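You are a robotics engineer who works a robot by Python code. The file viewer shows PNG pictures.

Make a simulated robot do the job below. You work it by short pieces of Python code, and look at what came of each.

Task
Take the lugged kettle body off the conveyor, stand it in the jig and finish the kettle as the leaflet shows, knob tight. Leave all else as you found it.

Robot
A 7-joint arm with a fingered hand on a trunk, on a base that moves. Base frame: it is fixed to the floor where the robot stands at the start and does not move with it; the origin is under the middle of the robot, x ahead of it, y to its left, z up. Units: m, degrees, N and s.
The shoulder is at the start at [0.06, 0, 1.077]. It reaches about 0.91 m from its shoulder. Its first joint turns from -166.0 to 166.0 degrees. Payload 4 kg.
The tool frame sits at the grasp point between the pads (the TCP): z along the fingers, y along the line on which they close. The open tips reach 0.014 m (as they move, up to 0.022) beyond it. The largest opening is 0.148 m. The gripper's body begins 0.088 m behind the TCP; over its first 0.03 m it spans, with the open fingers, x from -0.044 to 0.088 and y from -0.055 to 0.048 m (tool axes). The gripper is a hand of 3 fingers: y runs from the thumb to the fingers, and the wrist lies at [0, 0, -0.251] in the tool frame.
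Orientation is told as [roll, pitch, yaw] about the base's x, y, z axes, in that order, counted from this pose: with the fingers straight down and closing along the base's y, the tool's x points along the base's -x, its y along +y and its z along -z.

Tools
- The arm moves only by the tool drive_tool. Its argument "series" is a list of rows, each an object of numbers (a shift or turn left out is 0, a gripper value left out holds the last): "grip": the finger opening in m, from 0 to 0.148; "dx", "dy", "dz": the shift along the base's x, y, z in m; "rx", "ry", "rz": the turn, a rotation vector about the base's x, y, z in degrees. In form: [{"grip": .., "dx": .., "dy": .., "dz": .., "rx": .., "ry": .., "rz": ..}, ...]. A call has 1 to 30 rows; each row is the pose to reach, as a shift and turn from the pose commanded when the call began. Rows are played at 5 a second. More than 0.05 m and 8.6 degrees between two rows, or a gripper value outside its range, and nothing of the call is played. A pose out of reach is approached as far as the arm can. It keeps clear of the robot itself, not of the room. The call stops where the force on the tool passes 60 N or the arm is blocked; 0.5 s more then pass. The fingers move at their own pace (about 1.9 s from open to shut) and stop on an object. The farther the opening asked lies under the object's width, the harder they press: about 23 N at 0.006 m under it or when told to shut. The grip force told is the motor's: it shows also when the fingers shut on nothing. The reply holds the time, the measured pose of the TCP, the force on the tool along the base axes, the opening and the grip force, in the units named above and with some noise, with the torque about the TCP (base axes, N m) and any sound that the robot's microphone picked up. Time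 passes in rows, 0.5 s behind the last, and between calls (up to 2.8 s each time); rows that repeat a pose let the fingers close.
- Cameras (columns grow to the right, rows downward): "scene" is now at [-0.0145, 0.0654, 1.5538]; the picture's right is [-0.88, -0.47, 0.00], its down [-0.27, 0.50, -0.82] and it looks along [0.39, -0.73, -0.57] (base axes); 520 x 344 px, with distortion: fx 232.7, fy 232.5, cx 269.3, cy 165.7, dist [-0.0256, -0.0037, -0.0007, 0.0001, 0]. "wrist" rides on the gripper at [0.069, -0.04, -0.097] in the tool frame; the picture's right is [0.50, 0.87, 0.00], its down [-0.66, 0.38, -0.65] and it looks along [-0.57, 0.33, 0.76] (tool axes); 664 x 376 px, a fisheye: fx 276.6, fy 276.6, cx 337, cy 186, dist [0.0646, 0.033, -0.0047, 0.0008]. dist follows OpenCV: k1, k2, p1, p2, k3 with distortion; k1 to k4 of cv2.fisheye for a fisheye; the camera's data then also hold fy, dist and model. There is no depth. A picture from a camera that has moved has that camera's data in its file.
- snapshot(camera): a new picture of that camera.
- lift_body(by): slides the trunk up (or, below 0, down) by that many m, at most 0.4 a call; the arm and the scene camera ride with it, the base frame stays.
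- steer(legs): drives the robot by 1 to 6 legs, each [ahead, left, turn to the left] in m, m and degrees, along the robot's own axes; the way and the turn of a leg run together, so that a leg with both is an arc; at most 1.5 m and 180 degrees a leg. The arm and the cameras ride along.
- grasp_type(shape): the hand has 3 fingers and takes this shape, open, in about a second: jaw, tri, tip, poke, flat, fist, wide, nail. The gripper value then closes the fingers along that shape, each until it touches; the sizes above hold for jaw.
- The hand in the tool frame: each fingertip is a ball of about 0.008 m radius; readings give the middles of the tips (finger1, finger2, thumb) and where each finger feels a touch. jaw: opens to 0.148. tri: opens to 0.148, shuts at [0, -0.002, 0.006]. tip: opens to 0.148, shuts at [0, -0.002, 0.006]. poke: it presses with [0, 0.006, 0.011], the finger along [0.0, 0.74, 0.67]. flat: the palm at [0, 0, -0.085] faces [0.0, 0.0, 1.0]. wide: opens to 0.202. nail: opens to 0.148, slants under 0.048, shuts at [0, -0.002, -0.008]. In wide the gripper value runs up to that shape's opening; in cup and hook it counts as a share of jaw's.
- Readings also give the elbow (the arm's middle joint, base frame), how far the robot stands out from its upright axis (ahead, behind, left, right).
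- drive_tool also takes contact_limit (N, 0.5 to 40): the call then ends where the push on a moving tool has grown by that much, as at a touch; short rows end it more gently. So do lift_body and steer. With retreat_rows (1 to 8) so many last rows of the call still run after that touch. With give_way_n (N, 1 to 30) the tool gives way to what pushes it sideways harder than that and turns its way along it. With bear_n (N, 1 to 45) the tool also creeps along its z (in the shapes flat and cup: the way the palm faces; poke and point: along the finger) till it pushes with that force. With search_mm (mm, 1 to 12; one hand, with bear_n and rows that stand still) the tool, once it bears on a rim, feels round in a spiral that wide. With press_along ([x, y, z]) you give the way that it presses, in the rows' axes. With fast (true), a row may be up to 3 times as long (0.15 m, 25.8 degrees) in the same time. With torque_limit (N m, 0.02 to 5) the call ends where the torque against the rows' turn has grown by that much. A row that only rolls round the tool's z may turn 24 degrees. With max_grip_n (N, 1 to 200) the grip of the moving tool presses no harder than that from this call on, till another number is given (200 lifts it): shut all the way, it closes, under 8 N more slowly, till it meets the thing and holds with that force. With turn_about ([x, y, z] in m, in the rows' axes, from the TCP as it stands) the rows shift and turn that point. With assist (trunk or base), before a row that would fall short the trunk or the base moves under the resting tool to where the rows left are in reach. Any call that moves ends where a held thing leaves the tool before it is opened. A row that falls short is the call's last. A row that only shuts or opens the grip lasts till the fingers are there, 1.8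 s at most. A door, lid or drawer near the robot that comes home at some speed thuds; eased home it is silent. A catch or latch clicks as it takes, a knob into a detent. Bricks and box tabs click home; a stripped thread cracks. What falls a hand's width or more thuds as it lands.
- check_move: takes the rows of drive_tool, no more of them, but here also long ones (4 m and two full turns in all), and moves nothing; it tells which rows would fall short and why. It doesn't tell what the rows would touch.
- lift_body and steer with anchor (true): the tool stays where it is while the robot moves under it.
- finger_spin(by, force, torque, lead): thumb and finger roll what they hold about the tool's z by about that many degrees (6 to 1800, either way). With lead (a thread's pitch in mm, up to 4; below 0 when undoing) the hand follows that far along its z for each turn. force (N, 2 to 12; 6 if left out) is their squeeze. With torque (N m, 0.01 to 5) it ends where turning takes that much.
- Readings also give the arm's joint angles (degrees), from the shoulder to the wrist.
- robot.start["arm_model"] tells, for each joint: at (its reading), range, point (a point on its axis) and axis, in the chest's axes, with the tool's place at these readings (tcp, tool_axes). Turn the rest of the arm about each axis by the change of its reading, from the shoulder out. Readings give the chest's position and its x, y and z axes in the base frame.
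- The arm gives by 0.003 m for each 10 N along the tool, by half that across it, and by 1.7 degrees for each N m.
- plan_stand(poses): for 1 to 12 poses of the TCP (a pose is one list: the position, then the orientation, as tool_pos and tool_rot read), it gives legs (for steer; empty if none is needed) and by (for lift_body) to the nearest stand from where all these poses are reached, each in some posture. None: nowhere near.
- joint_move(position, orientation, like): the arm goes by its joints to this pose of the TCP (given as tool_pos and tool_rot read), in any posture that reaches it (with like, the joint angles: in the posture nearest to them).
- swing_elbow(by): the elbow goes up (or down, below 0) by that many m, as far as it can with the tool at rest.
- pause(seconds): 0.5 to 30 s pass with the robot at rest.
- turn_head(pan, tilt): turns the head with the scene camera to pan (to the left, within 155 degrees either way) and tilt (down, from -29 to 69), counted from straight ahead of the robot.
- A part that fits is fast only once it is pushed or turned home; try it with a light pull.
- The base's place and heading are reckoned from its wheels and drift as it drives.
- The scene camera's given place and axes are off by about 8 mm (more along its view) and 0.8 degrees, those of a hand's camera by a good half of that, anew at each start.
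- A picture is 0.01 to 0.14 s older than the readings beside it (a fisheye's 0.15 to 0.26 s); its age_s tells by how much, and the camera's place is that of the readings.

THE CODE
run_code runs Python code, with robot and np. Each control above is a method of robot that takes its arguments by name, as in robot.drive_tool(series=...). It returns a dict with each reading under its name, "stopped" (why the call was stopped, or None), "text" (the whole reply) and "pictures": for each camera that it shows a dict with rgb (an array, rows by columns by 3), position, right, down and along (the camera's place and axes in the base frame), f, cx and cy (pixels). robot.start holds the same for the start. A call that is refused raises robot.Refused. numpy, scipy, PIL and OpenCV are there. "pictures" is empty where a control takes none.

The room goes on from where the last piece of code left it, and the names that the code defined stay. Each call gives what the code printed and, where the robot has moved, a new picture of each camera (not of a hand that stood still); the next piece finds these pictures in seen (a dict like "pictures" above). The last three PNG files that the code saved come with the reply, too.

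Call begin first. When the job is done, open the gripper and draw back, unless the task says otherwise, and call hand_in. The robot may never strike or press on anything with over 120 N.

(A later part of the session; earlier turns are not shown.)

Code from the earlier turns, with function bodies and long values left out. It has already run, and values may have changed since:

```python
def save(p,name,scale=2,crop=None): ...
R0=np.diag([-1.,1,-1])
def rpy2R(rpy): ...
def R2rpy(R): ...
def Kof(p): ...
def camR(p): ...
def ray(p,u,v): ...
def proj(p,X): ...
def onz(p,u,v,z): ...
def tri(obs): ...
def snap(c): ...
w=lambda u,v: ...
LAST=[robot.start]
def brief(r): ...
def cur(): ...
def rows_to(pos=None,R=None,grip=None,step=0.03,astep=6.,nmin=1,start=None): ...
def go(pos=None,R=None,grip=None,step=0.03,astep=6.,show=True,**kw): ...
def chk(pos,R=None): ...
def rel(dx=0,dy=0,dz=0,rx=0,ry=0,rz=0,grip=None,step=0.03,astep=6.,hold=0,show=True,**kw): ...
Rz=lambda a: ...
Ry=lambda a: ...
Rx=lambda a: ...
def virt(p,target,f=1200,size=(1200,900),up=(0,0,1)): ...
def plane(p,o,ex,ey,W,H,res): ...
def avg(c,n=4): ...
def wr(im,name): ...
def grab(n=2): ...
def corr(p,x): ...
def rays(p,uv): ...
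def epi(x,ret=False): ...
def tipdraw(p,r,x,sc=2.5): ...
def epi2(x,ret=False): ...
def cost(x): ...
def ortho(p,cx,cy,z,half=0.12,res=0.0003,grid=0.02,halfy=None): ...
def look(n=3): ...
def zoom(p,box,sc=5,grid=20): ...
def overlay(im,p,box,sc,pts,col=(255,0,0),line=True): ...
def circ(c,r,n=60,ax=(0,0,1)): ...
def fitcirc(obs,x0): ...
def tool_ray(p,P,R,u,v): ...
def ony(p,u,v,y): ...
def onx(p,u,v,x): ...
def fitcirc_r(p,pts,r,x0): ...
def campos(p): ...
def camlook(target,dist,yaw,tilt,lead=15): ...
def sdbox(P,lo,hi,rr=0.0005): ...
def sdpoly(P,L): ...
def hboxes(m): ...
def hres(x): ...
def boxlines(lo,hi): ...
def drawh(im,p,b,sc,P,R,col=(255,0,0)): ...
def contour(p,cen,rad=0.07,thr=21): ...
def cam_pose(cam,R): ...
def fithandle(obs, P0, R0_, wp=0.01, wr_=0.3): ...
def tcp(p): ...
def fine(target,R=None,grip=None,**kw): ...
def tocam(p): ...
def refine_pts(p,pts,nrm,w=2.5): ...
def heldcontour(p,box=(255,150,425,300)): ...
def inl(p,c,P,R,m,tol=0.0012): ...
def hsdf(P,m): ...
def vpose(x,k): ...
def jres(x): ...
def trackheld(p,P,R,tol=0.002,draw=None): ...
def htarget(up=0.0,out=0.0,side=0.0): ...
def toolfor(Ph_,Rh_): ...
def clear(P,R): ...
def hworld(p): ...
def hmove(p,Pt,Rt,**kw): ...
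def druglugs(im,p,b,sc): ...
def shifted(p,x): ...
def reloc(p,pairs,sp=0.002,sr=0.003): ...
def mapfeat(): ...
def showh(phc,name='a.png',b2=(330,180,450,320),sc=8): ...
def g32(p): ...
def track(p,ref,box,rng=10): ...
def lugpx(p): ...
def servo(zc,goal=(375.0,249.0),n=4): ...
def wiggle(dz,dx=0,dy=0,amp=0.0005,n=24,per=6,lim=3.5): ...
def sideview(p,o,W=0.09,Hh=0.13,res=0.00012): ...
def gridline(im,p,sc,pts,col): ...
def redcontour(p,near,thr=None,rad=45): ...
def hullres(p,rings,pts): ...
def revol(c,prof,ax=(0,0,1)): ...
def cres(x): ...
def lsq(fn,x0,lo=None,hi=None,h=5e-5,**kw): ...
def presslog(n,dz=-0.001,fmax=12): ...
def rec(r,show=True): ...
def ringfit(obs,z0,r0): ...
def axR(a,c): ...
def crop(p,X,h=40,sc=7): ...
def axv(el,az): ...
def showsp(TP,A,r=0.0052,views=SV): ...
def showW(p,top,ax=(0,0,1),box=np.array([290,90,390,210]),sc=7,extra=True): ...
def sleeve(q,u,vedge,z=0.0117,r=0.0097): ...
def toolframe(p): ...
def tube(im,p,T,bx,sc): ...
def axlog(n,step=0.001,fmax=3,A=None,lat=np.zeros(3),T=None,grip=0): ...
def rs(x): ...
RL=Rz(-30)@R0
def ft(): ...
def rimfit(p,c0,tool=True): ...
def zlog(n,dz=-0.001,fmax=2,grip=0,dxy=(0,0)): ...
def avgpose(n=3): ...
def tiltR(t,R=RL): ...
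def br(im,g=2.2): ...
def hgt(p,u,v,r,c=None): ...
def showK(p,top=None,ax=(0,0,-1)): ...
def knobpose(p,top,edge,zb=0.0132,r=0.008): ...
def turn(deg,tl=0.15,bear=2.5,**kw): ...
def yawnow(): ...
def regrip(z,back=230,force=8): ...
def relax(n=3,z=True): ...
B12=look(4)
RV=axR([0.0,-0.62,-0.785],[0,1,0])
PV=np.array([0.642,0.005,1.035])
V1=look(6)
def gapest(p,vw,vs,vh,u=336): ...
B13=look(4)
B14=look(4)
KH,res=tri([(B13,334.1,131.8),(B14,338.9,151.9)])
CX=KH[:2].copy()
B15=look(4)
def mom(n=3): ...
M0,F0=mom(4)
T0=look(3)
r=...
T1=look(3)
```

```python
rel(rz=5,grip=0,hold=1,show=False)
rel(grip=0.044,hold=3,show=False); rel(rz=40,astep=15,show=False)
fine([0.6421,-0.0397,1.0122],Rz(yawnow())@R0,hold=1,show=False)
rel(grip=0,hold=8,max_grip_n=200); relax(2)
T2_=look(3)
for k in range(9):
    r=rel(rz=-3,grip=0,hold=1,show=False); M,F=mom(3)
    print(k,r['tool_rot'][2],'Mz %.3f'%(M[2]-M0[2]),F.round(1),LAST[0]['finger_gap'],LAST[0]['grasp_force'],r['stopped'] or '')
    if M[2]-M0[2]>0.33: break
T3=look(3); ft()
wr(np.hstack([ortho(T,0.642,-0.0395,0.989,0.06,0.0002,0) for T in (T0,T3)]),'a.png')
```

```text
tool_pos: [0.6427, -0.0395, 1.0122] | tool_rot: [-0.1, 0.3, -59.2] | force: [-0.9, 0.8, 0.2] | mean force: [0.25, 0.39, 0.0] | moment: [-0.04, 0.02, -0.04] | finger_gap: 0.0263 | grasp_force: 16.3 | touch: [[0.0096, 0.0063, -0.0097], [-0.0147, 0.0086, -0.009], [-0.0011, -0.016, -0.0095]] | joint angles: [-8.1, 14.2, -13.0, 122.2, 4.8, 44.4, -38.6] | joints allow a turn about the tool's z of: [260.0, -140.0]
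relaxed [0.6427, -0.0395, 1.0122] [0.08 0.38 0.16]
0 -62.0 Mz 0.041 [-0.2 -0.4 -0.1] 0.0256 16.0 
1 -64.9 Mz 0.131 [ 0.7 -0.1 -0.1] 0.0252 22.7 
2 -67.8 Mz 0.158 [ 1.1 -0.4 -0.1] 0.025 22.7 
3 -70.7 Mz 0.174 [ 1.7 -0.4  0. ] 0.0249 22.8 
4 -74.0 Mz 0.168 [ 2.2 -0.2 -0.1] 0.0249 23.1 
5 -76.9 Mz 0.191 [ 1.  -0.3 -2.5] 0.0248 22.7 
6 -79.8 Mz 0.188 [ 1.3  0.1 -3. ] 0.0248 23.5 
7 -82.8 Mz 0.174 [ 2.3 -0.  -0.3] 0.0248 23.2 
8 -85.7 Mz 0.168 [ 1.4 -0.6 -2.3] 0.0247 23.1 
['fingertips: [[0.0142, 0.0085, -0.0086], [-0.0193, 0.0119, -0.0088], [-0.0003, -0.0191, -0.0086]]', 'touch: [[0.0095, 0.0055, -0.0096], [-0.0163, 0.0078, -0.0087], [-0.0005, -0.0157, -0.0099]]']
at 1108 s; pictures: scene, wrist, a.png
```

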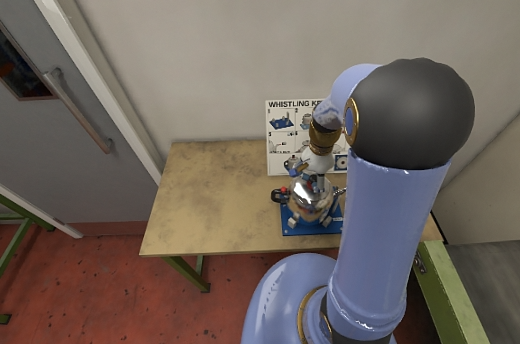

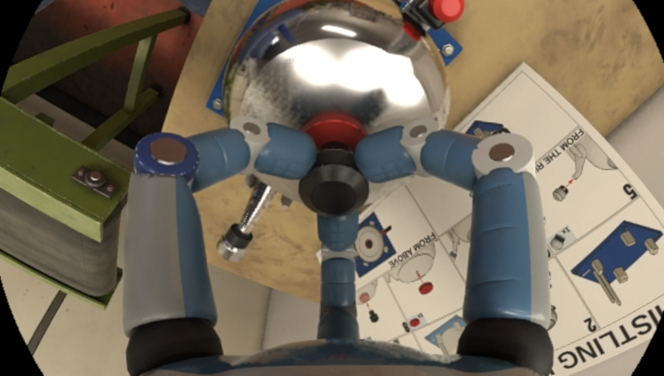

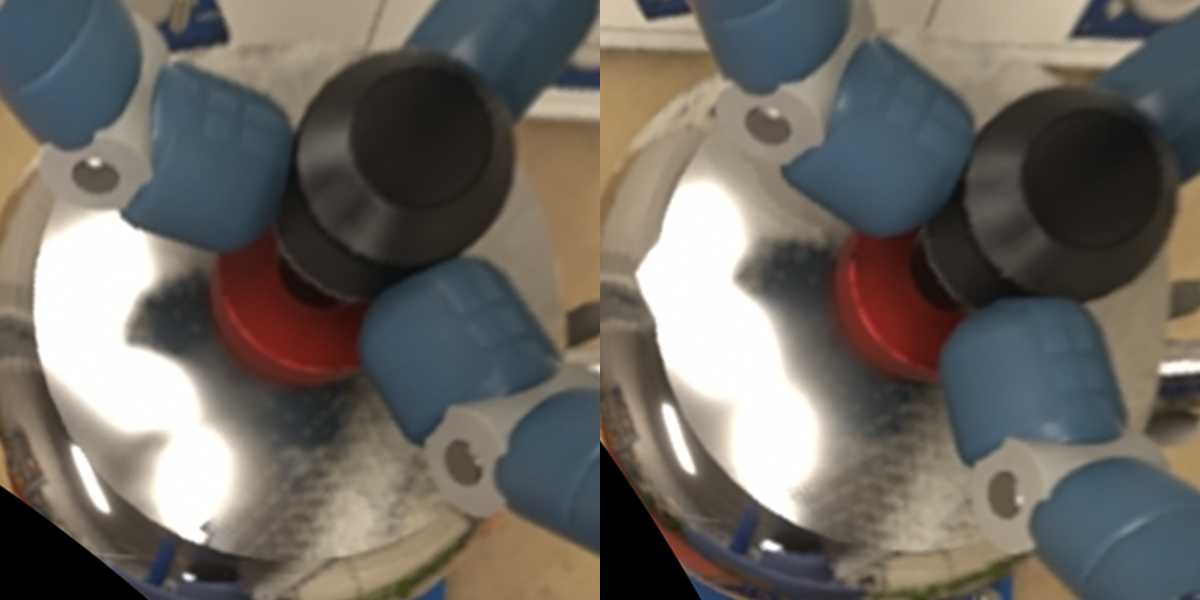

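```python
rel(rz=5,grip=0,hold=1,show=False)
rel(grip=0,hold=3,max_grip_n=6,show=False)
rel(grip=0.046,hold=4)
rel(dz=0.04,step=0.01,contact_limit=3,show=False)
T4=look(5)
go([0.642,0.0,1.065],RV,astep=8,show=False)
go(PV,RV,contact_limit=3)
V2=look(6)
im,box=crop(V2,[0.642,-0.0395,1.01],45,7); im1,_=crop(V1,[0.642,-0.0395,1.01],45,7)
wr(np.hstack([im1,im]),'a.png')
wr(ortho(T4,0.642,-0.06,0.96,0.10,0.0003,0.02,0.14),'b.png')
```

```text
tool_pos: [0.6418, -0.0392, 1.0135] | tool_rot: [-0.3, 0.3, -81.5] | force: [0.2, 0.0, 0.0] | mean force: [0.31, 0.22, -0.31] | moment: [0.0, 0.01, 0.02] | finger_gap: 0.0473 | grasp_force: 0.1 | joint angles: [-11.0, 14.2, -16.2, 122.0, 5.9, 44.9, -17.2] | joints allow a turn about the tool's z of: [240.0, -160.0]
tool_pos: [0.6419, 0.0066, 1.0322] | tool_rot: [21.5, -32.5, -126.0] | force: [-0.3, 0.6, 0.7] | moment: [0.01, 0.0, -0.04] | finger_gap: 0.0473 | grasp_force: 0.2 | joint angles: [-42.9, 24.2, -19.8, 115.6, -30.5, 62.1, 72.9] | joints allow a turn about the tool's z of: [190.0, -260.0]
at 1119 s; pictures: scene, wrist, a.png, b.png
```

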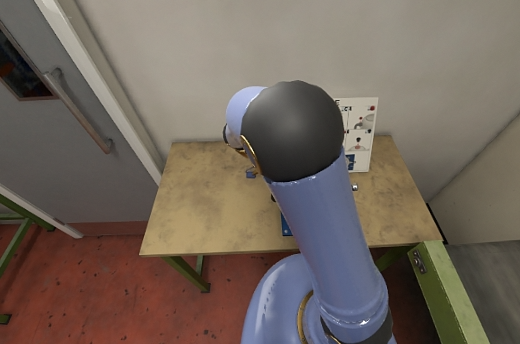

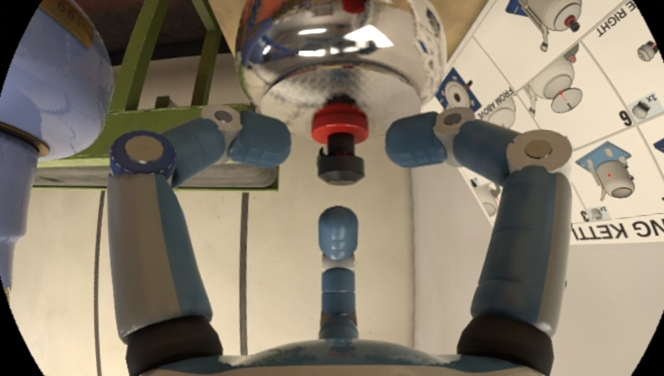

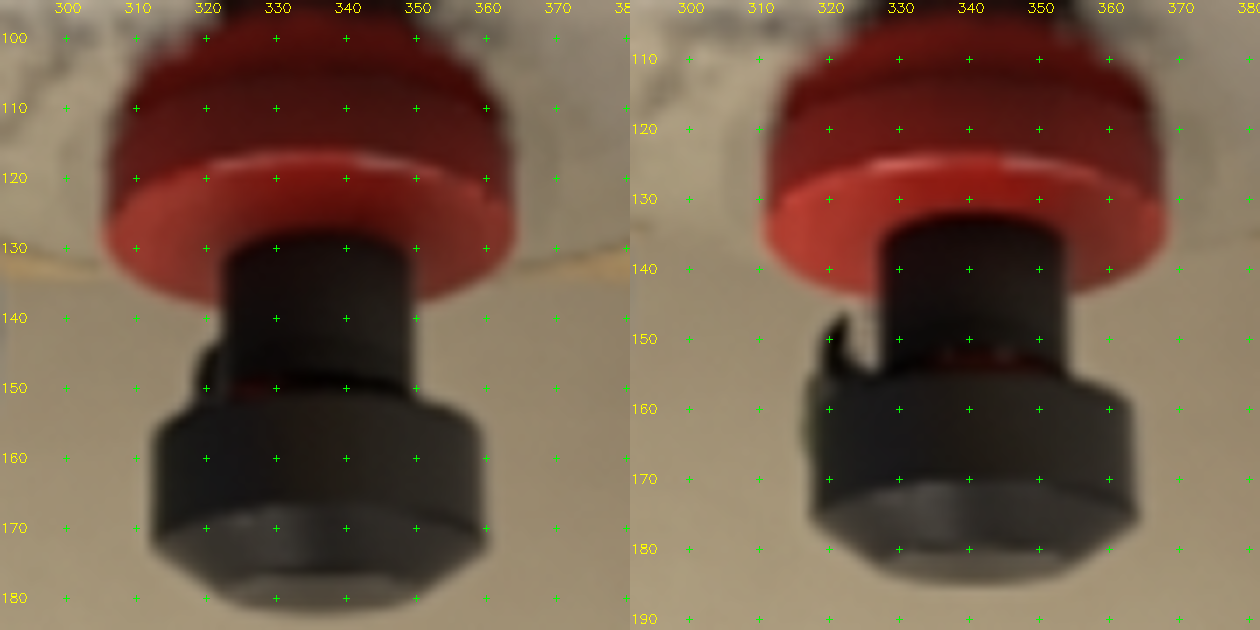

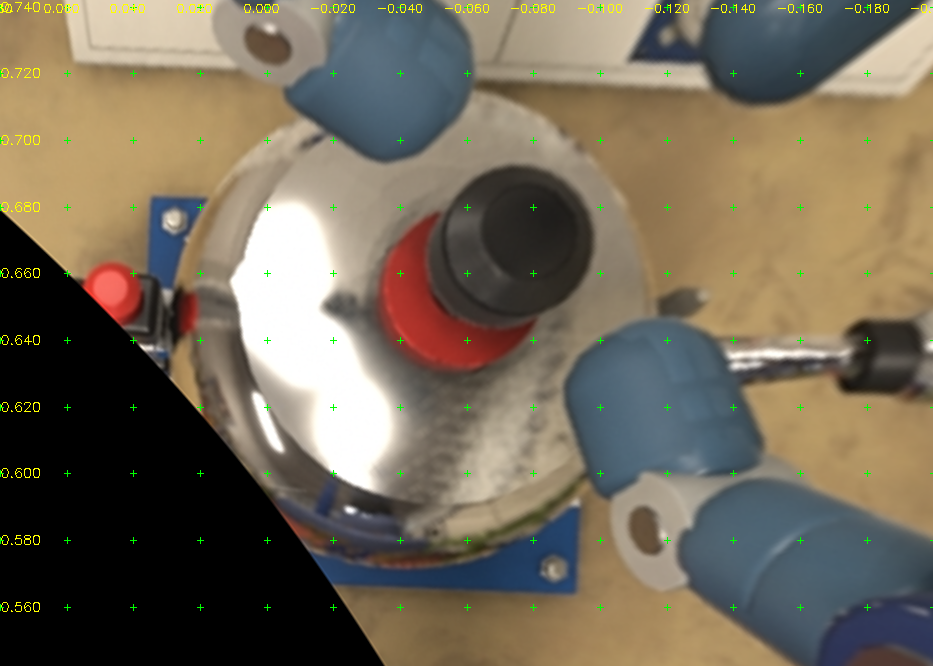

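```python
def prof(p,u0,u1,v0,v1):
    a=p['rgb'][v0:v1,u0:u1].astype(float).mean(1)
    for i,row in enumerate(a): print(v0+i,row.round().astype(int),end=' | ')
    print()
prof(V1,333,338,110,133); prof(V2,338,343,117,138)
Kx=onz(V2,339.5,135.0,1.0005)[:2]; print(Kx)
ims=[]
for V,uv_ in ((V1,(334.8,128.0)),(V2,(339.5,134.8))):
    o,d=ray(V,*uv_); X=o+d*((np.array([0.642,-0.041,1.0])-o)@d)
    im,box=crop(V,X+[0,0,0.01],40,8); im=br(im)
    for c in revol(X,[(0.0187,0),(0.0084,0),(0.0147,0.0265)]): overlay(im,V,box,8,c,(0,255,255))
    ims.append(im)
wr(np.hstack(ims),'a.png')
```

```text
110 [69 18 14] | 111 [71 19 14] | 112 [72 19 15] | 113 [74 20 15] | 114 [77 19 14] | 115 [84 19 14] | 116 [110  32  27] | 117 [136  46  39] | 118 [132  35  29] | 119 [122  24  17] | 120 [116  21  14] | 121 [110  20  13] | 122 [105  19  12] | 123 [99 17 11] | 124 [93 16 10] | 125 [88 15 10] | 126 [77 15 10] | 127 [56 10  7] | 128 [36  6  4] | 129 [24  7  5] | 130 [22 11  9] | 131 [23 13 10] | 132 [23 13 11] | 
117 [82 21 16] | 118 [85 22 17] | 119 [88 23 18] | 120 [89 22 17] | 121 [90 22 16] | 122 [96 21 16] | 123 [117  31  24] | 124 [145  45  37] | 125 [155  43  35] | 126 [149  32  24] | 127 [143  27  19] | 128 [140  26  17] | 129 [138  26  18] | 130 [132  28  20] | 131 [111  27  21] | 132 [66 11  7] | 133 [30  2  0] | 134 [21  6  5] | 135 [21  9  8] | 136 [22 11  9] | 137 [25 13 11] | 
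[ 0.64357592 -0.04264533]
at 1119 s; pictures: a.png
```

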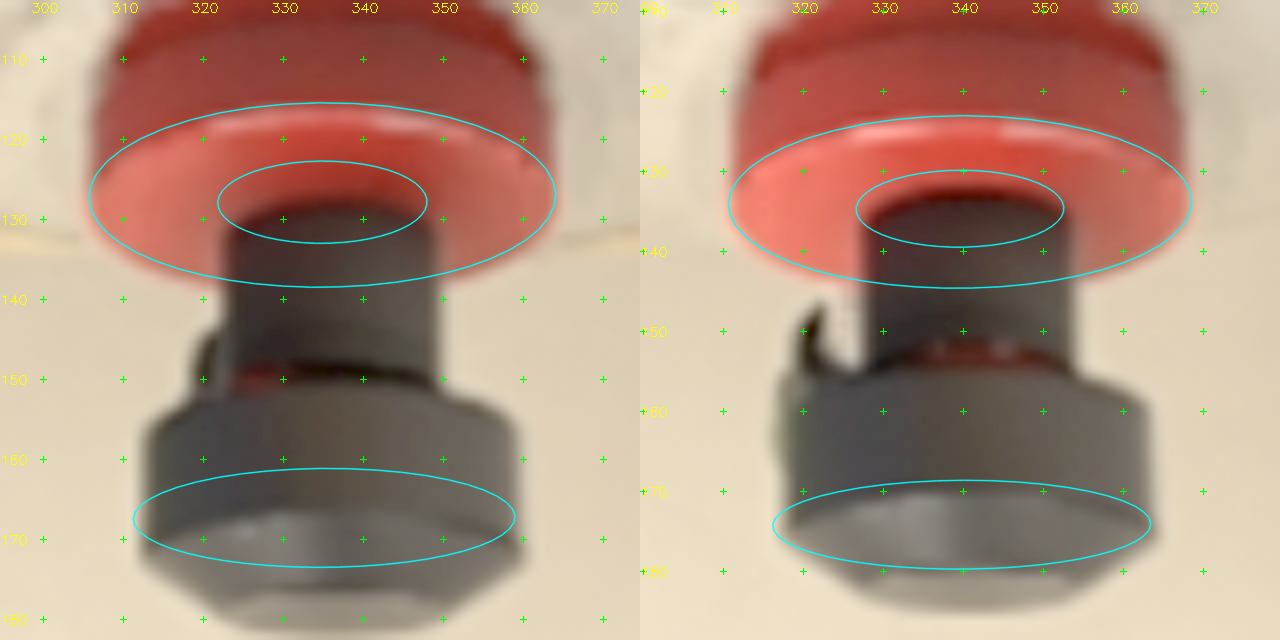

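```python
go([0.642,0.0,1.07],RV,show=False)
go([0.642,-0.041,1.075],Rz(-100)@R0,astep=8,show=False)
rec(robot.grasp_type(shape='tip'),False)
rel(grip=0.05,hold=3,show=False)
go([0.642,-0.041,1.058],Rz(-115)@R0,astep=8,show=False)
C1=look(4)
go([0.642,-0.041,1.058],Rz(-25)@R0,astep=8); ft()
C2=look(4)
wr(np.hstack([br(crop(B,[0.642,-0.041,1.028],36,8)[0]) for B in (C1,C2)]),'a.png')
```

```text
tool_pos: [0.6408, -0.0401, 1.0584] | tool_rot: [-0.3, 0.1, -25.0] | force: [0.5, 0.3, -0.6] | moment: [0.01, 0.0, -0.01] | finger_gap: 0.0498 | grasp_force: 0.1 | joint angles: [-7.8, 9.2, -12.3, 118.9, 2.2, 52.3, -70.6] | joints allow a turn about the tool's z of: [250.0, -100.0]
['fingertips: [[0.0284, 0.0177, 0.0061], [-0.0289, 0.017, 0.0058], [-0.0002, -0.0334, 0.0061]]']
at 1130 s; pictures: scene, wrist, a.png
```

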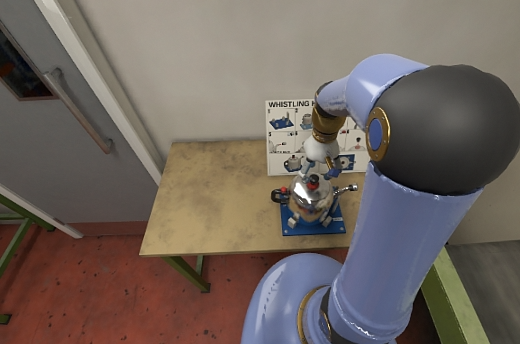

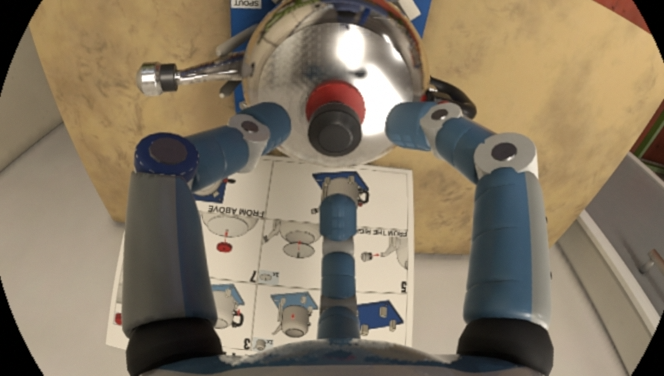

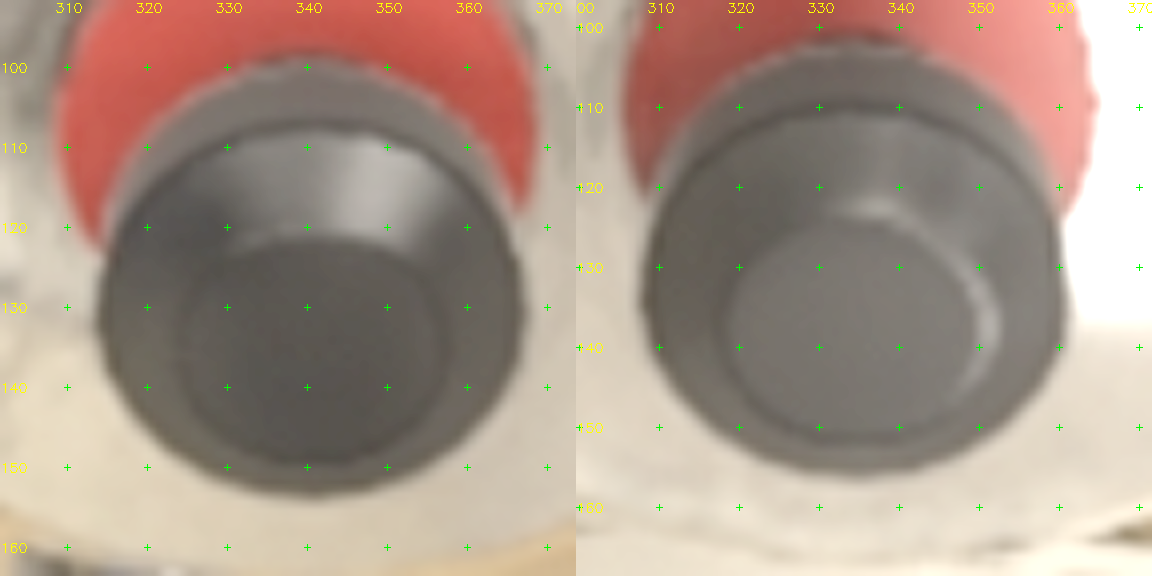

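```python
KH,res=tri([(C1,340.6,135.2),(C2,334.6,137.7)]); print(KH,res,onz(C1,340.6,135.2,1.032),onz(C2,334.6,137.7,1.032))
CX=(onz(C1,340.6,135.2,1.032)+onz(C2,334.6,137.7,1.032))[:2]/2
RT=Rz(-25)@R0
go([CX[0],CX[1],1.032],RT,step=0.008,contact_limit=2.5,show=False)
fine([CX[0],CX[1],1.0258],RT,hold=1,contact_limit=2.5,show=False)
M0,F0=mom(3)
rel(grip=0,hold=8,max_grip_n=8); ft()
rel(grip=0,hold=8,max_grip_n=200,bear_n=4); ft()
T5=look(3)
for k in range(10):
    r=rel(rz=-3,grip=0,hold=1,bear_n=4,show=False); M,F=mom(3)
    print(k,r['tool_pos'],r['tool_rot'][2],'Mz %.3f'%(M[2]-M0[2]),F.round(1),LAST[0]['finger_gap'],LAST[0]['grasp_force'],r['stopped'] or '')
    if M[2]-M0[2]>0.30: break
T6=look(3); ft()
wr(np.hstack([br(zoom(T,np.array([270,90,410,230]),4,10)) for T in (T5,T6)]),'a.png')
```

```text
[ 0.6429 -0.0421  1.0326] [0.0008, 0.0008] [ 0.64349779 -0.04311092  1.032     ] [ 0.64251655 -0.04164208  1.032     ]
tool_pos: [0.6427, -0.0437, 1.0252] | tool_rot: [-0.2, 0.1, -25.2] | force: [-0.8, -1.3, -0.2] | mean force: [-0.27, -0.77, 0.12] | moment: [-0.06, -0.04, -0.03] | finger_gap: 0.0245 | grasp_force: 5.6 | touch: [[0.013, 0.008, 0.0051], [-0.0119, 0.0091, 0.0059], [0.0001, -0.0129, 0.0071]] | joint angles: [-7.0, 12.7, -12.0, 121.3, 3.5, 46.5, -71.9] | joints allow a turn about the tool's z of: [300.0, -110.0]
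['fingertips: [[0.0172, 0.0111, 0.0046], [-0.0189, 0.0111, 0.0057], [-0.0001, -0.0193, 0.0063]]', 'touch: [[0.013, 0.008, 0.0051], [-0.0119, 0.0091, 0.0059], [0.0001, -0.0129, 0.0071]]']
tool_pos: [0.6428, -0.0422, 1.0246] | tool_rot: [-0.2, 0.0, -25.2] | force: [-0.7, -3.1, 6.6] | mean force: [-0.29, -2.31, 3.14] | moment: [-0.07, 0.01, -0.01] | finger_gap: 0.0244 | grasp_force: 23.4 | touch: [[0.0126, 0.0081, 0.0049], [-0.0137, 0.0088, 0.0048], [0.0005, -0.0125, 0.0058]] | joint angles: [-7.0, 12.8, -12.0, 121.4, 3.5, 46.2, -71.8] | joints allow a turn about the tool's z of: [300.0, -110.0]
['fingertips: [[0.0175, 0.0099, 0.0051], [-0.0179, 0.0099, 0.0048], [-0.0001, -0.0181, 0.0059]]', 'touch: [[0.0126, 0.0081, 0.0049], [-0.0137, 0.0088, 0.0048], [0.0005, -0.0125, 0.0058]]']
0 [0.6428, -0.0418, 1.0247] -27.8 Mz 0.050 [-0.  -2.1  3.3] 0.0244 23.2 
1 [0.6429, -0.0418, 1.0246] -30.9 Mz 0.147 [-0.1 -2.2  3.6] 0.0244 23.2 
2 [0.6427, -0.0418, 1.0247] -33.4 Mz 0.183 [ 0.  -1.9  3.4] 0.0244 23.4 
3 [0.6425, -0.0418, 1.0246] -36.4 Mz 0.163 [ 0.3 -1.1  3.7] 0.0241 23.0 
4 [0.6424, -0.0417, 1.0246] -39.4 Mz 0.193 [ 0.1 -1.   3.2] 0.0246 23.2 
5 [0.6414, -0.0414, 1.0245] -42.7 Mz 0.147 [-2.4 -1.1  3.6] 0.0246 23.2 
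6 [0.6413, -0.0415, 1.0245] -45.2 Mz 0.150 [-0.5 -2.   3.7] 0.0246 23.6 
7 [0.6413, -0.0414, 1.0245] -48.2 Mz 0.167 [-0.2 -1.8  3.4] 0.0246 23.0 
8 [0.6412, -0.0414, 1.0245] -51.3 Mz 0.160 [-0.2 -1.9  3.8] 0.0245 23.4 
9 [0.6413, -0.0414, 1.0245] -54.2 Mz 0.173 [-2.4 -0.8  4.1] 0.0245 23.0 
['fingertips: [[0.0168, 0.0097, 0.0053], [-0.0181, 0.0094, 0.0054], [-0.0001, -0.0181, 0.0059]]', 'touch: [[0.0129, 0.0075, 0.0046], [-0.0137, 0.0082, 0.0044], [0.0001, -0.0132, 0.0063]]']
at 1162 s; pictures: scene, wrist, a.png
```

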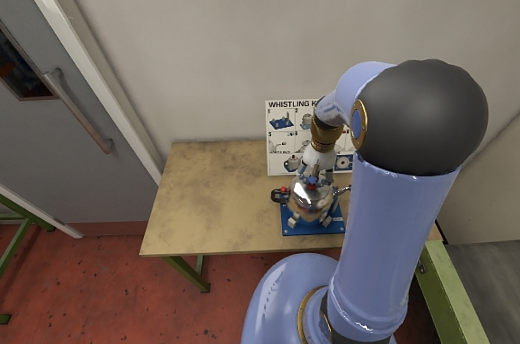

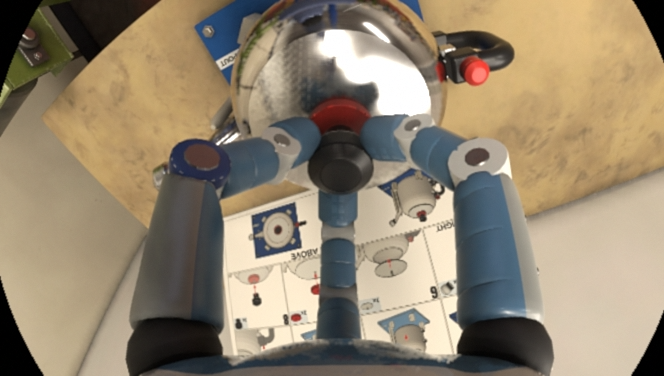

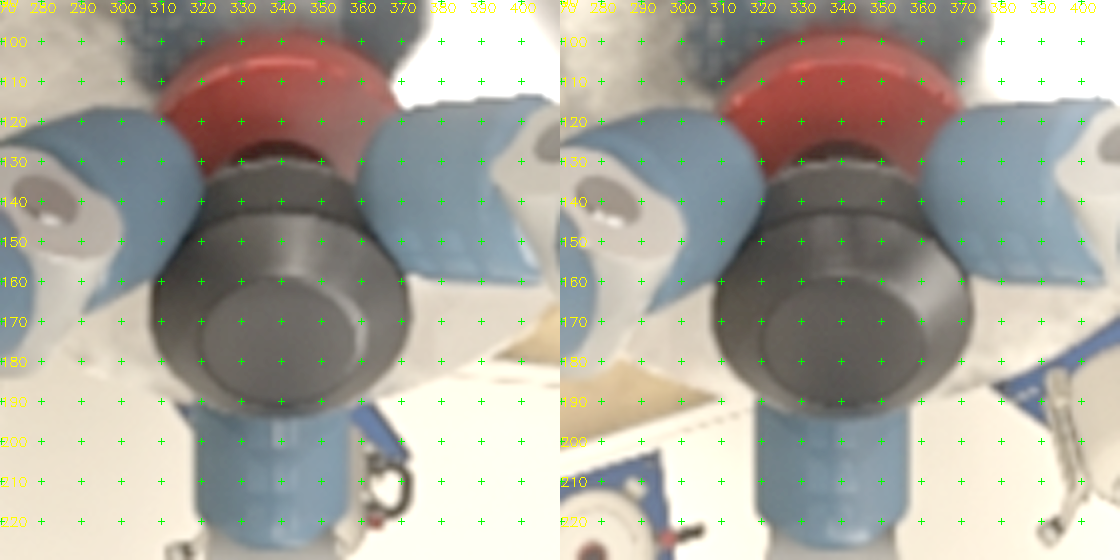

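```python
rel(rz=5,grip=0,hold=1,show=False)
rel(grip=0,hold=3,max_grip_n=6,show=False)
rel(grip=0.06,hold=4,show=False)
rel(dz=0.035,step=0.01,contact_limit=3,show=False)
rec(robot.grasp_type(shape='nail'),False); rel(grip=0.046,hold=3,show=False)
P14=campos(B14); go(P14+[0.0015,-0.003,0],RL,astep=8,contact_limit=3)
C3=look(8)
a=ortho(B14,0.6415,-0.039,0.987,0.062,0.0002,0); b=ortho(C3,0.643,-0.042,0.987,0.062,0.0002,0)
wr(np.hstack([a,b]),'a.png')
bxl=np.array([240,0,440,180])
wr(np.hstack([zoom(B14,bxl,3,0),zoom(C3,bxl,3,0)]),'b.png')
```

```text
tool_pos: [0.6435, -0.0449, 1.0439] | tool_rot: [0.1, 0.2, -30.1] | force: [-0.1, -0.5, -0.2] | moment: [-0.02, 0.02, 0.01] | finger_gap: 0.047 | grasp_force: 0.1 | joint angles: [-7.3, 10.8, -12.7, 119.7, 3.4, 50.0, -67.2] | joints allow a turn about the tool's z of: [300.0, -110.0]
at 1173 s; pictures: scene, wrist, a.png, b.png
```

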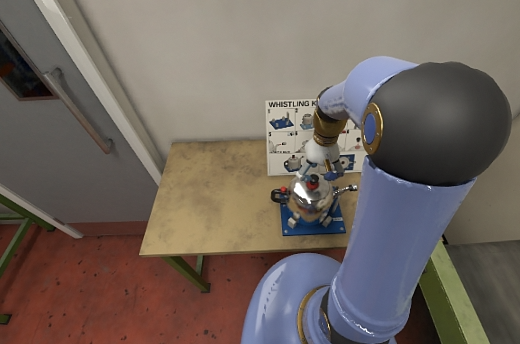

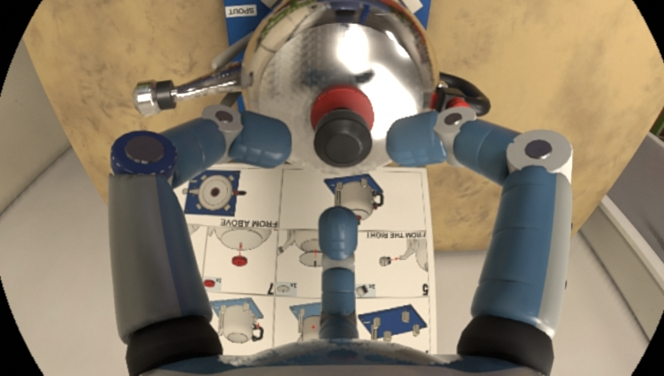

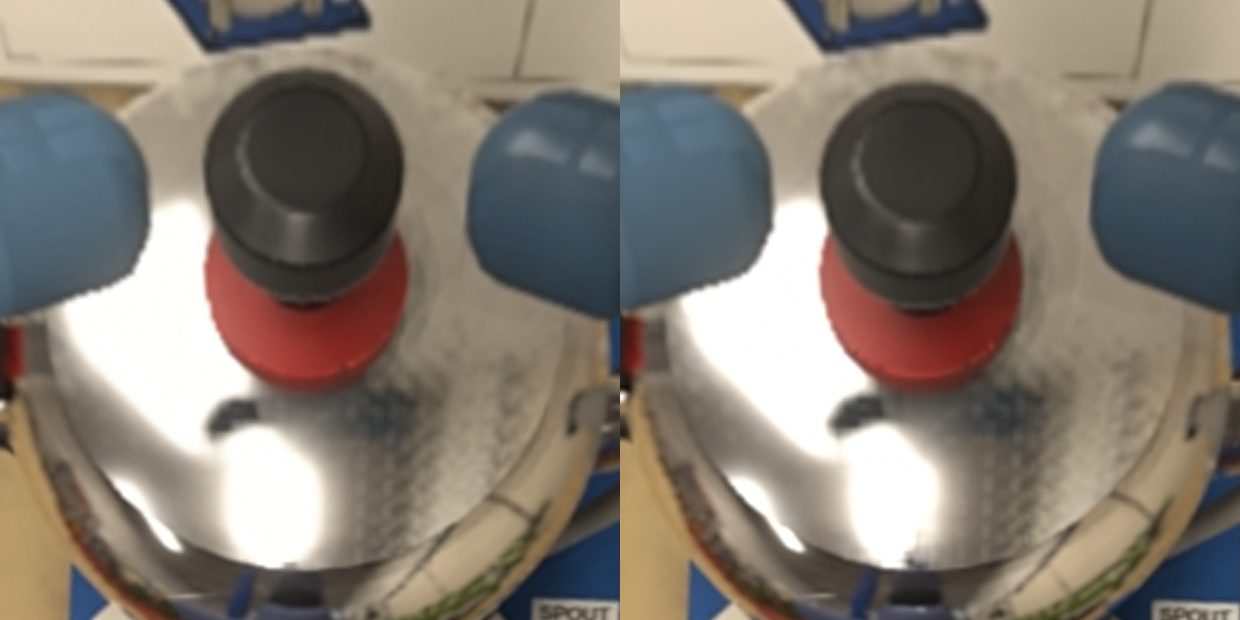

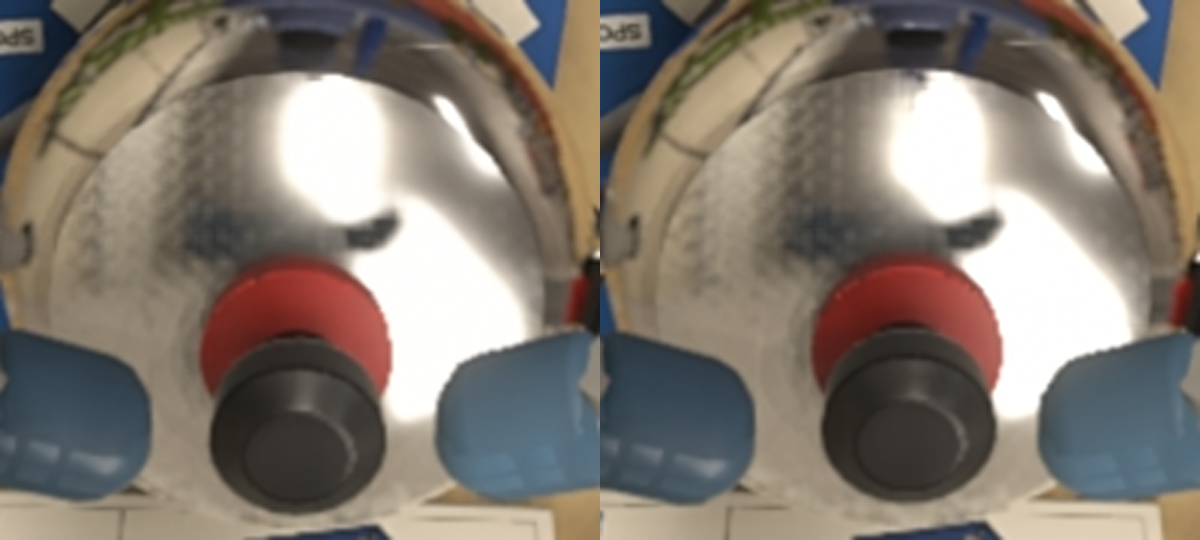

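```python
CX=onz(C3,342.6,148.5,1.032)[:2]; print(CX)
wr(br(crop(C3,[0.643,-0.042,1.028],36,8)[0]),'b.png')
go([CX[0],CX[1],1.02],RL,step=0.008,contact_limit=2.5,show=False)
fine([CX[0],CX[1],1.0128],RL,hold=1,contact_limit=2.5,show=False)
M0,F0=mom(3)
rel(grip=0,hold=8,max_grip_n=8); ft()
rel(grip=0,hold=8,max_grip_n=200,bear_n=4); relax(2,z=False)
r=rel(rz=-24,astep=3,grip=0,torque_limit=0.3,bear_n=4)
Ms=[]
for i in range(10):
    r=rec(robot.pause(seconds=0.5),False); Ms.append(r['moment'][2])
print(Ms, M0)
ft()
```

```text
[ 0.64381134 -0.0408291 ]
tool_pos: [0.6446, -0.0384, 1.0123] | tool_rot: [-0.2, -0.4, -30.0] | force: [0.5, 1.2, 0.1] | mean force: [0.2, 0.4, -0.06] | moment: [-0.01, -0.02, 0.04] | finger_gap: 0.0266 | grasp_force: 5.7 | touch: [[0.0116, 0.0073, -0.0072], [-0.0128, 0.0061, -0.0083], [0.0002, -0.0165, -0.009]] | joint angles: [-7.6, 14.1, -12.1, 122.1, 3.8, 43.9, -66.6] | joints allow a turn about the tool's z of: [290.0, -110.0]
['fingertips: [[0.0167, 0.0096, -0.0086], [-0.0167, 0.01, -0.0089], [-0.0003, -0.0233, -0.0092]]', 'touch: [[0.0116, 0.0073, -0.0072], [-0.0128, 0.0061, -0.0083], [0.0002, -0.0165, -0.009]]']
tool_pos: [0.6448, -0.0401, 1.0107] | tool_rot: [-0.1, -0.5, -30.1] | force: [-0.1, 0.0, 6.7] | mean force: [-0.28, 0.35, 2.87] | moment: [-0.03, 0.08, 0.0] | finger_gap: 0.0262 | grasp_force: 23.2 | touch: [[0.0111, 0.007, -0.0101], [-0.0116, 0.0069, -0.009], [0.0007, -0.0166, -0.0099]] | joint angles: [-7.5, 14.4, -12.0, 122.2, 3.8, 43.5, -66.7] | joints allow a turn about the tool's z of: [290.0, -110.0]
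relaxed [0.6449, -0.0401, 1.0107] [-0.12  0.32  0.  ]
tool_pos: [0.6452, -0.0415, 1.0114] | tool_rot: [0.3, -0.5, -52.8] | force: [-0.3, 0.2, 1.9] | moment: [0.0, -0.03, 0.23] | finger_gap: 0.0253 | grasp_force: 23.1 | touch: [[0.0133, 0.0061, -0.0089], [-0.0109, 0.0088, -0.0088], [-0.0009, -0.0172, -0.01]] | joint angles: [-10.4, 14.6, -15.5, 122.1, 5.2, 43.6, -45.3] | joints allow a turn about the tool's z of: [270.0, -140.0] | stopped in row 8: the torque grew by the amount asked; the commanded pose is now the measured one
[0.24, 0.27, 0.21, 0.22, 0.17, 0.18, 0.18, 0.16, 0.14, 0.19] [-0.01666667 -0.01        0.01      ]
['fingertips: [[0.0156, 0.0097, -0.0095], [-0.0162, 0.009, -0.0089], [-0.0005, -0.0217, -0.0101]]', 'touch: [[0.0117, 0.0064, -0.0098], [-0.0128, 0.0073, -0.0097], [-0.0002, -0.0177, -0.0104]]']
at 1191 s; pictures: scene, wrist, b.png
```

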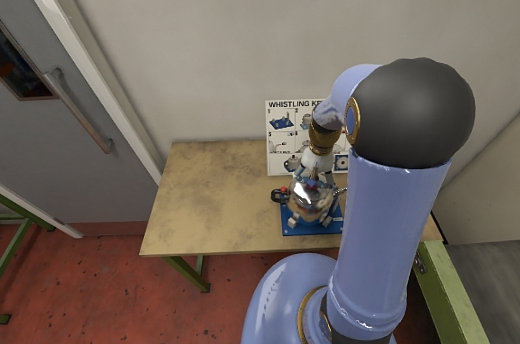

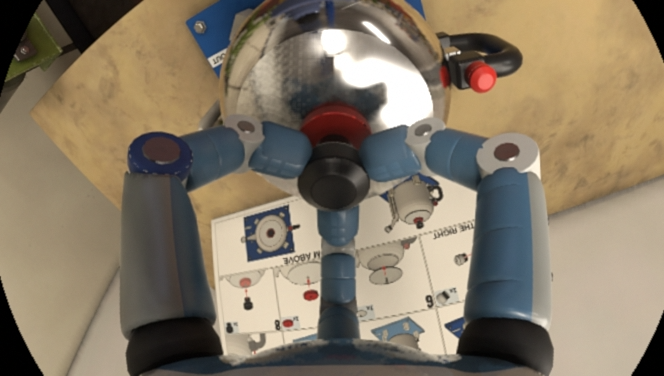

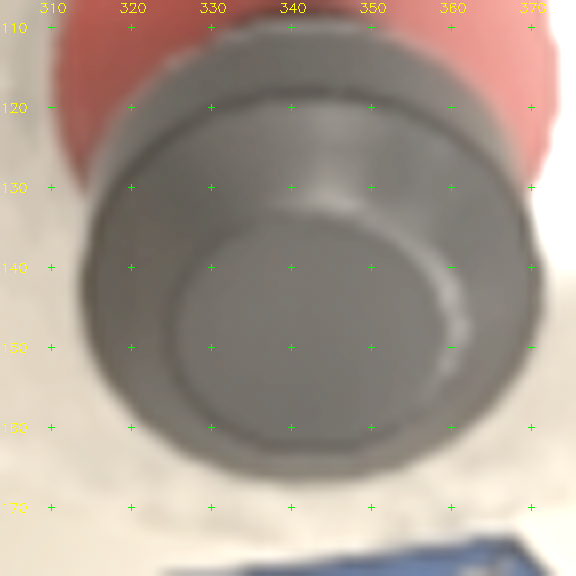

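```python
y0=yawnow(); log=[]
for k in range(14):
    r=rel(rz=6,astep=3,grip=0,bear_n=3,show=False)
    r2=rec(robot.pause(seconds=0.5),False)
    log.append((round(r['tool_rot'][2]-y0,1),r['moment'][2],r2['moment'][2])); print(log[-1],r2['mean force'],r['grasp_force'],r['stopped'] or '')
    if k>=4 and max(abs(x[1]+x[2])/2 for x in log[-2:])<0.04: break
ft()
```

```text
(5.6, 0.01, 0.04) [-1.53, 1.81, 3.46] 22.9 
(11.4, -0.14, -0.2) [-2.49, 2.06, 3.69] 22.7 
(17.1, -0.26, -0.22) [-3.3, 1.13, 3.36] 23.2 
(23.2, -0.23, -0.23) [-3.16, 0.67, 3.35] 23.0 
(29.3, -0.17, -0.19) [-3.48, 0.04, 3.51] 22.7 
(35.0, -0.23, -0.18) [-3.23, -0.31, 0.89] 22.9 
(41.5, -0.2, -0.2) [-4.23, 0.63, 3.48] 22.8 
(47.0, -0.16, -0.19) [-3.0, -0.42, 1.12] 23.7 
(53.2, -0.19, -0.19) [-3.45, -0.17, 1.02] 23.1 
(59.2, -0.15, -0.18) [-4.22, -0.08, 4.06] 22.8 
(65.3, -0.14, -0.13) [-3.5, 0.37, 3.55] 23.2 
(71.4, -0.12, -0.12) [-3.17, 0.41, 3.26] 22.5 
(77.3, -0.14, -0.08) [-3.11, -0.3, 3.65] 23.1 
(83.3, -0.1, -0.08) [-3.27, -0.6, 3.11] 22.8 
['fingertips: [[0.0154, 0.0086, -0.0087], [-0.0167, 0.0093, -0.0093], [0.0003, -0.0212, -0.0098]]', 'touch: [[0.0117, 0.0073, -0.0091], [-0.0128, 0.0059, -0.0094], [0.0002, -0.0173, -0.01]]']
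at 1209 s; pictures: scene, wrist
```

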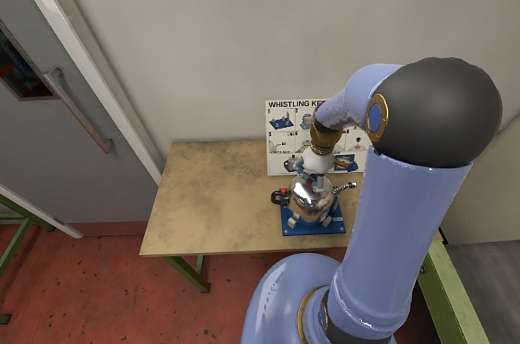

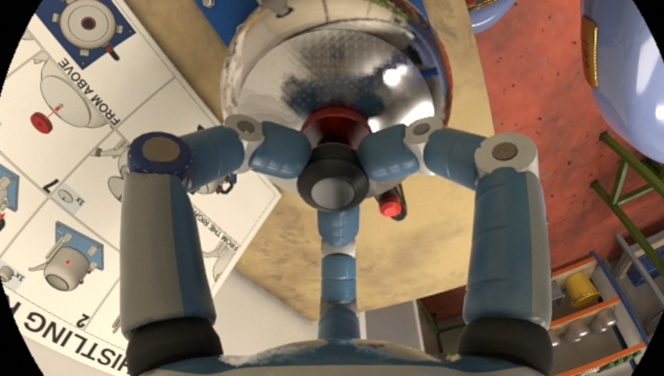

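```python
rel(rz=-4,grip=0,hold=1,show=False)
rel(grip=0,hold=2,max_grip_n=6,show=False)
rel(grip=0.044,hold=4)
rel(rz=-25,astep=10,show=False)
C4=look(4); wr(showK(C4),'a.png'); print(campos(C4))
```

```text
tool_pos: [0.6437, -0.0402, 1.0121] | tool_rot: [0.0, -0.4, 26.8] | force: [0.1, -0.1, 0.3] | mean force: [-0.68, -0.19, 0.1] | moment: [0.01, -0.01, 0.05] | finger_gap: 0.0425 | grasp_force: 0.1 | joint angles: [2.7, 13.8, -0.9, 122.2, 0.5, 43.7, -120.7] | joints allow a turn about the tool's z of: [350.0, -60.0]
[ 0.64500251 -0.04141484  1.01203082]
at 1214 s; pictures: scene, wrist, a.png
```

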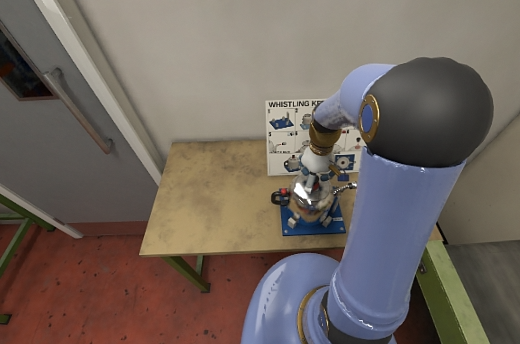

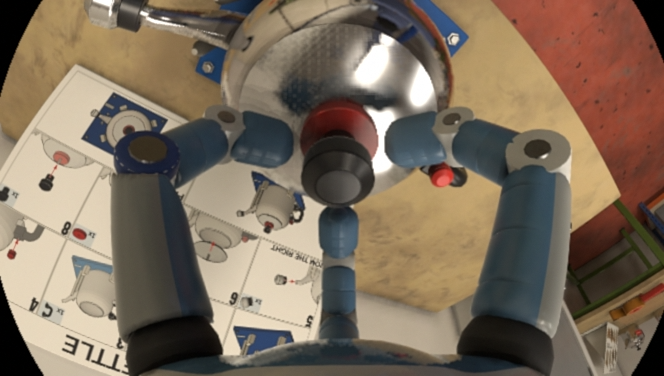

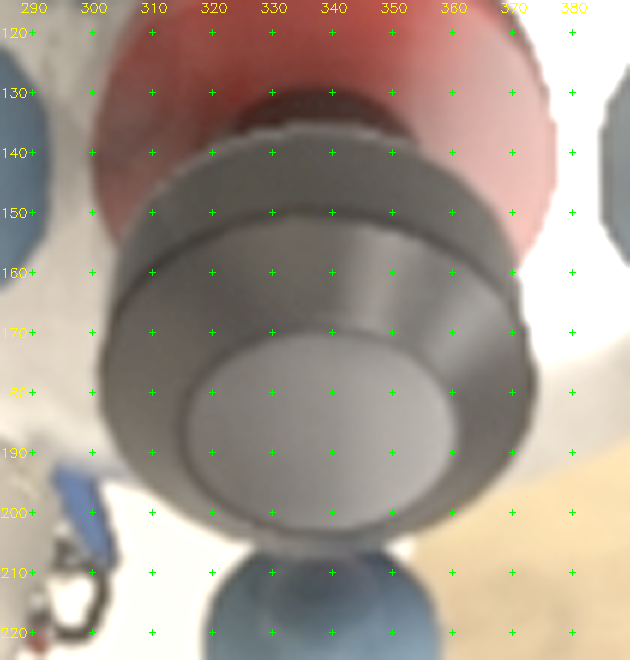

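```python
CX=onz(C4,337.8,186.4,1.032)[:2]; d=CX-campos(C4)[:2]; print(CX,d)
rel(d[0],d[1],0.0015,hold=1,show=False)
rel(grip=0,hold=8,max_grip_n=8); ft()
rel(grip=0,hold=6,max_grip_n=200,bear_n=4,show=False)
y0=yawnow(); log2=[]
def fwd(n,lim,st=6):
    for k in range(n):
        r=rel(rz=-st,astep=3,grip=0,bear_n=4,show=False)
        r2=rec(robot.pause(seconds=0.5),False)
        log2.append((round((r['tool_rot'][2]-y0+0)%-360,1),r['moment'][2],r2['moment'][2])); print(log2[-1],r2['mean force'],r['finger_gap'],r['grasp_force'],r['stopped'] or '')
        if r['stopped'] or np.mean([x[1:] for x in log2[-2:]])>lim: break
fwd(22,0.33)
ft(); C5=look(3); wr(showK(C5),'a.png')
```

```text
[ 0.64251137 -0.04207452] [-0.00249114 -0.00065969]
tool_pos: [0.6436, -0.0406, 1.0118] | tool_rot: [0.0, -0.3, 1.8] | force: [0.7, 0.5, -0.4] | mean force: [0.26, 0.37, 0.25] | moment: [0.0, 0.0, -0.01] | finger_gap: 0.0266 | grasp_force: 6.0 | touch: [[0.0123, 0.007, -0.0078], [-0.0128, 0.0077, -0.0087], [-0.0004, -0.0163, -0.0083]] | joint angles: [-0.5, 13.7, -4.6, 122.5, 1.5, 43.5, -96.7] | joints allow a turn about the tool's z of: [330.0, -80.0]
['fingertips: [[0.0172, 0.0107, -0.0084], [-0.0173, 0.009, -0.0084], [-0.0002, -0.0216, -0.0081]]', 'touch: [[0.0123, 0.007, -0.0078], [-0.0128, 0.0077, -0.0087], [-0.0004, -0.0163, -0.0083]]']
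(-5.9, 0.09, 0.08) [1.48, -0.72, 3.07] 0.0259 23.1 
(-11.7, 0.13, 0.08) [0.08, 0.14, 3.88] 0.0257 22.9 
(-17.5, 0.17, 0.13) [0.57, -0.89, 3.89] 0.026 23.0 
(-23.8, 0.15, 0.18) [0.13, 0.09, 3.21] 0.026 23.2 
(-29.7, 0.19, 0.16) [0.03, -0.87, 6.33] 0.0256 23.1 
(-35.5, 0.17, 0.14) [-0.08, -1.48, 4.27] 0.0255 22.9 
(-41.8, 0.19, 0.18) [-0.3, -2.08, 4.73] 0.026 22.5 
(-47.7, 0.22, 0.21) [0.02, -2.71, 3.79] 0.026 23.1 
(-53.7, 0.21, 0.19) [0.69, -3.05, 3.87] 0.026 23.2 
(-59.6, 0.22, 0.19) [0.23, -2.28, 4.1] 0.026 22.9 
(-65.5, 0.23, 0.24) [0.57, -1.58, 3.97] 0.026 23.2 
(-71.4, 0.33, 0.24) [0.47, -2.87, 4.26] 0.026 22.7 
(-77.5, 0.33, 0.24) [-0.04, -3.09, 3.92] 0.026 22.7 
(-83.6, 0.32, 0.22) [0.41, -1.77, 3.54] 0.026 22.7 
(-89.0, 0.3, 0.25) [1.69, -1.91, 3.44] 0.0259 23.2 
(-95.4, 0.31, 0.25) [0.68, -2.25, 3.5] 0.0259 23.4 
(-101.2, 0.32, 0.26) [0.77, -2.14, 3.49] 0.0261 22.7 
(-107.4, 0.35, 0.28) [0.9, -0.3, 3.77] 0.0261 23.1 
(-113.2, 0.35, 0.27) [0.26, -1.14, 3.68] 0.026 23.0 
(-119.4, 0.37, 0.3) [0.19, -2.7, 3.35] 0.026 22.4 
(-125.2, 0.36, 0.26) [0.33, -2.79, 3.68] 0.026 23.0 
(-131.0, 0.4, 0.3) [-0.17, -3.16, 3.62] 0.026 23.1 
['fingertips: [[0.018, 0.0097, -0.0102], [-0.0153, 0.0096, -0.0099], [0.0, -0.0205, -0.0095]]', 'touch: [[0.0129, 0.0073, -0.0096], [-0.0113, 0.0064, -0.0099], [0.001, -0.0156, -0.01]]']
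at 1248 s; pictures: scene, wrist, a.png
```

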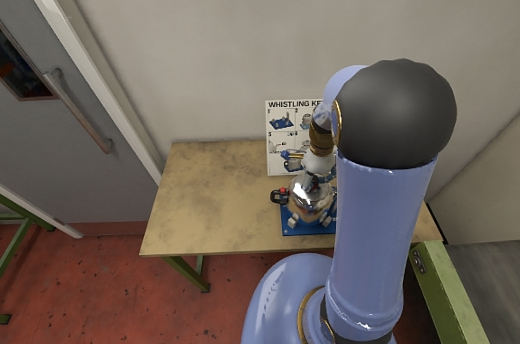

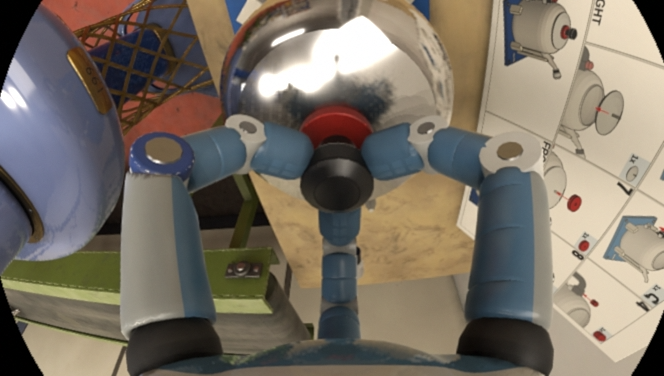

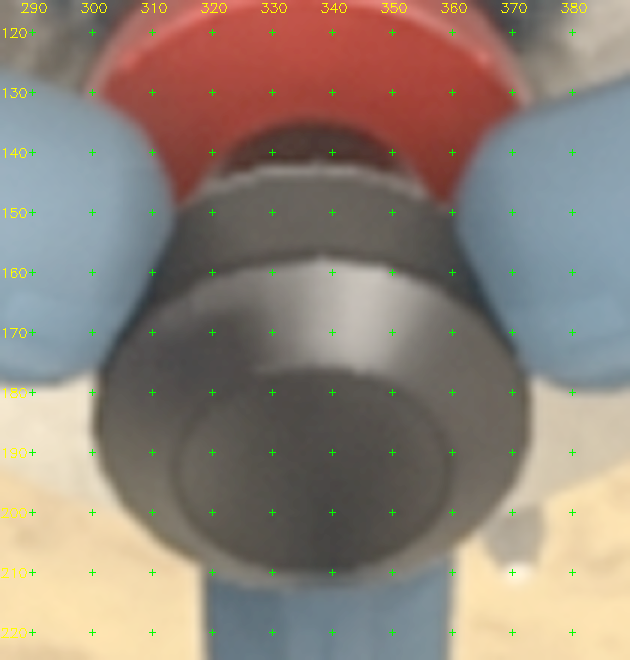

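```python
def fresh(rz):
    rel(grip=0,hold=2,max_grip_n=6,show=False)
    rel(grip=0.044,hold=4,show=False)
    if rz: rel(rz=rz,astep=12,show=False)
    p=look(4); return p
rel(rz=9,astep=3,grip=0,hold=1,show=False); print(LAST[0]['moment'])
C6=fresh(40); wr(showK(C6),'a.png'); print(campos(C6),yawnow())
```

```text
[-0.05, 0.03, 0.05]
[ 0.64378269 -0.04262748  1.00772232] -81.1
at 1255 s; pictures: scene, wrist, a.png
```

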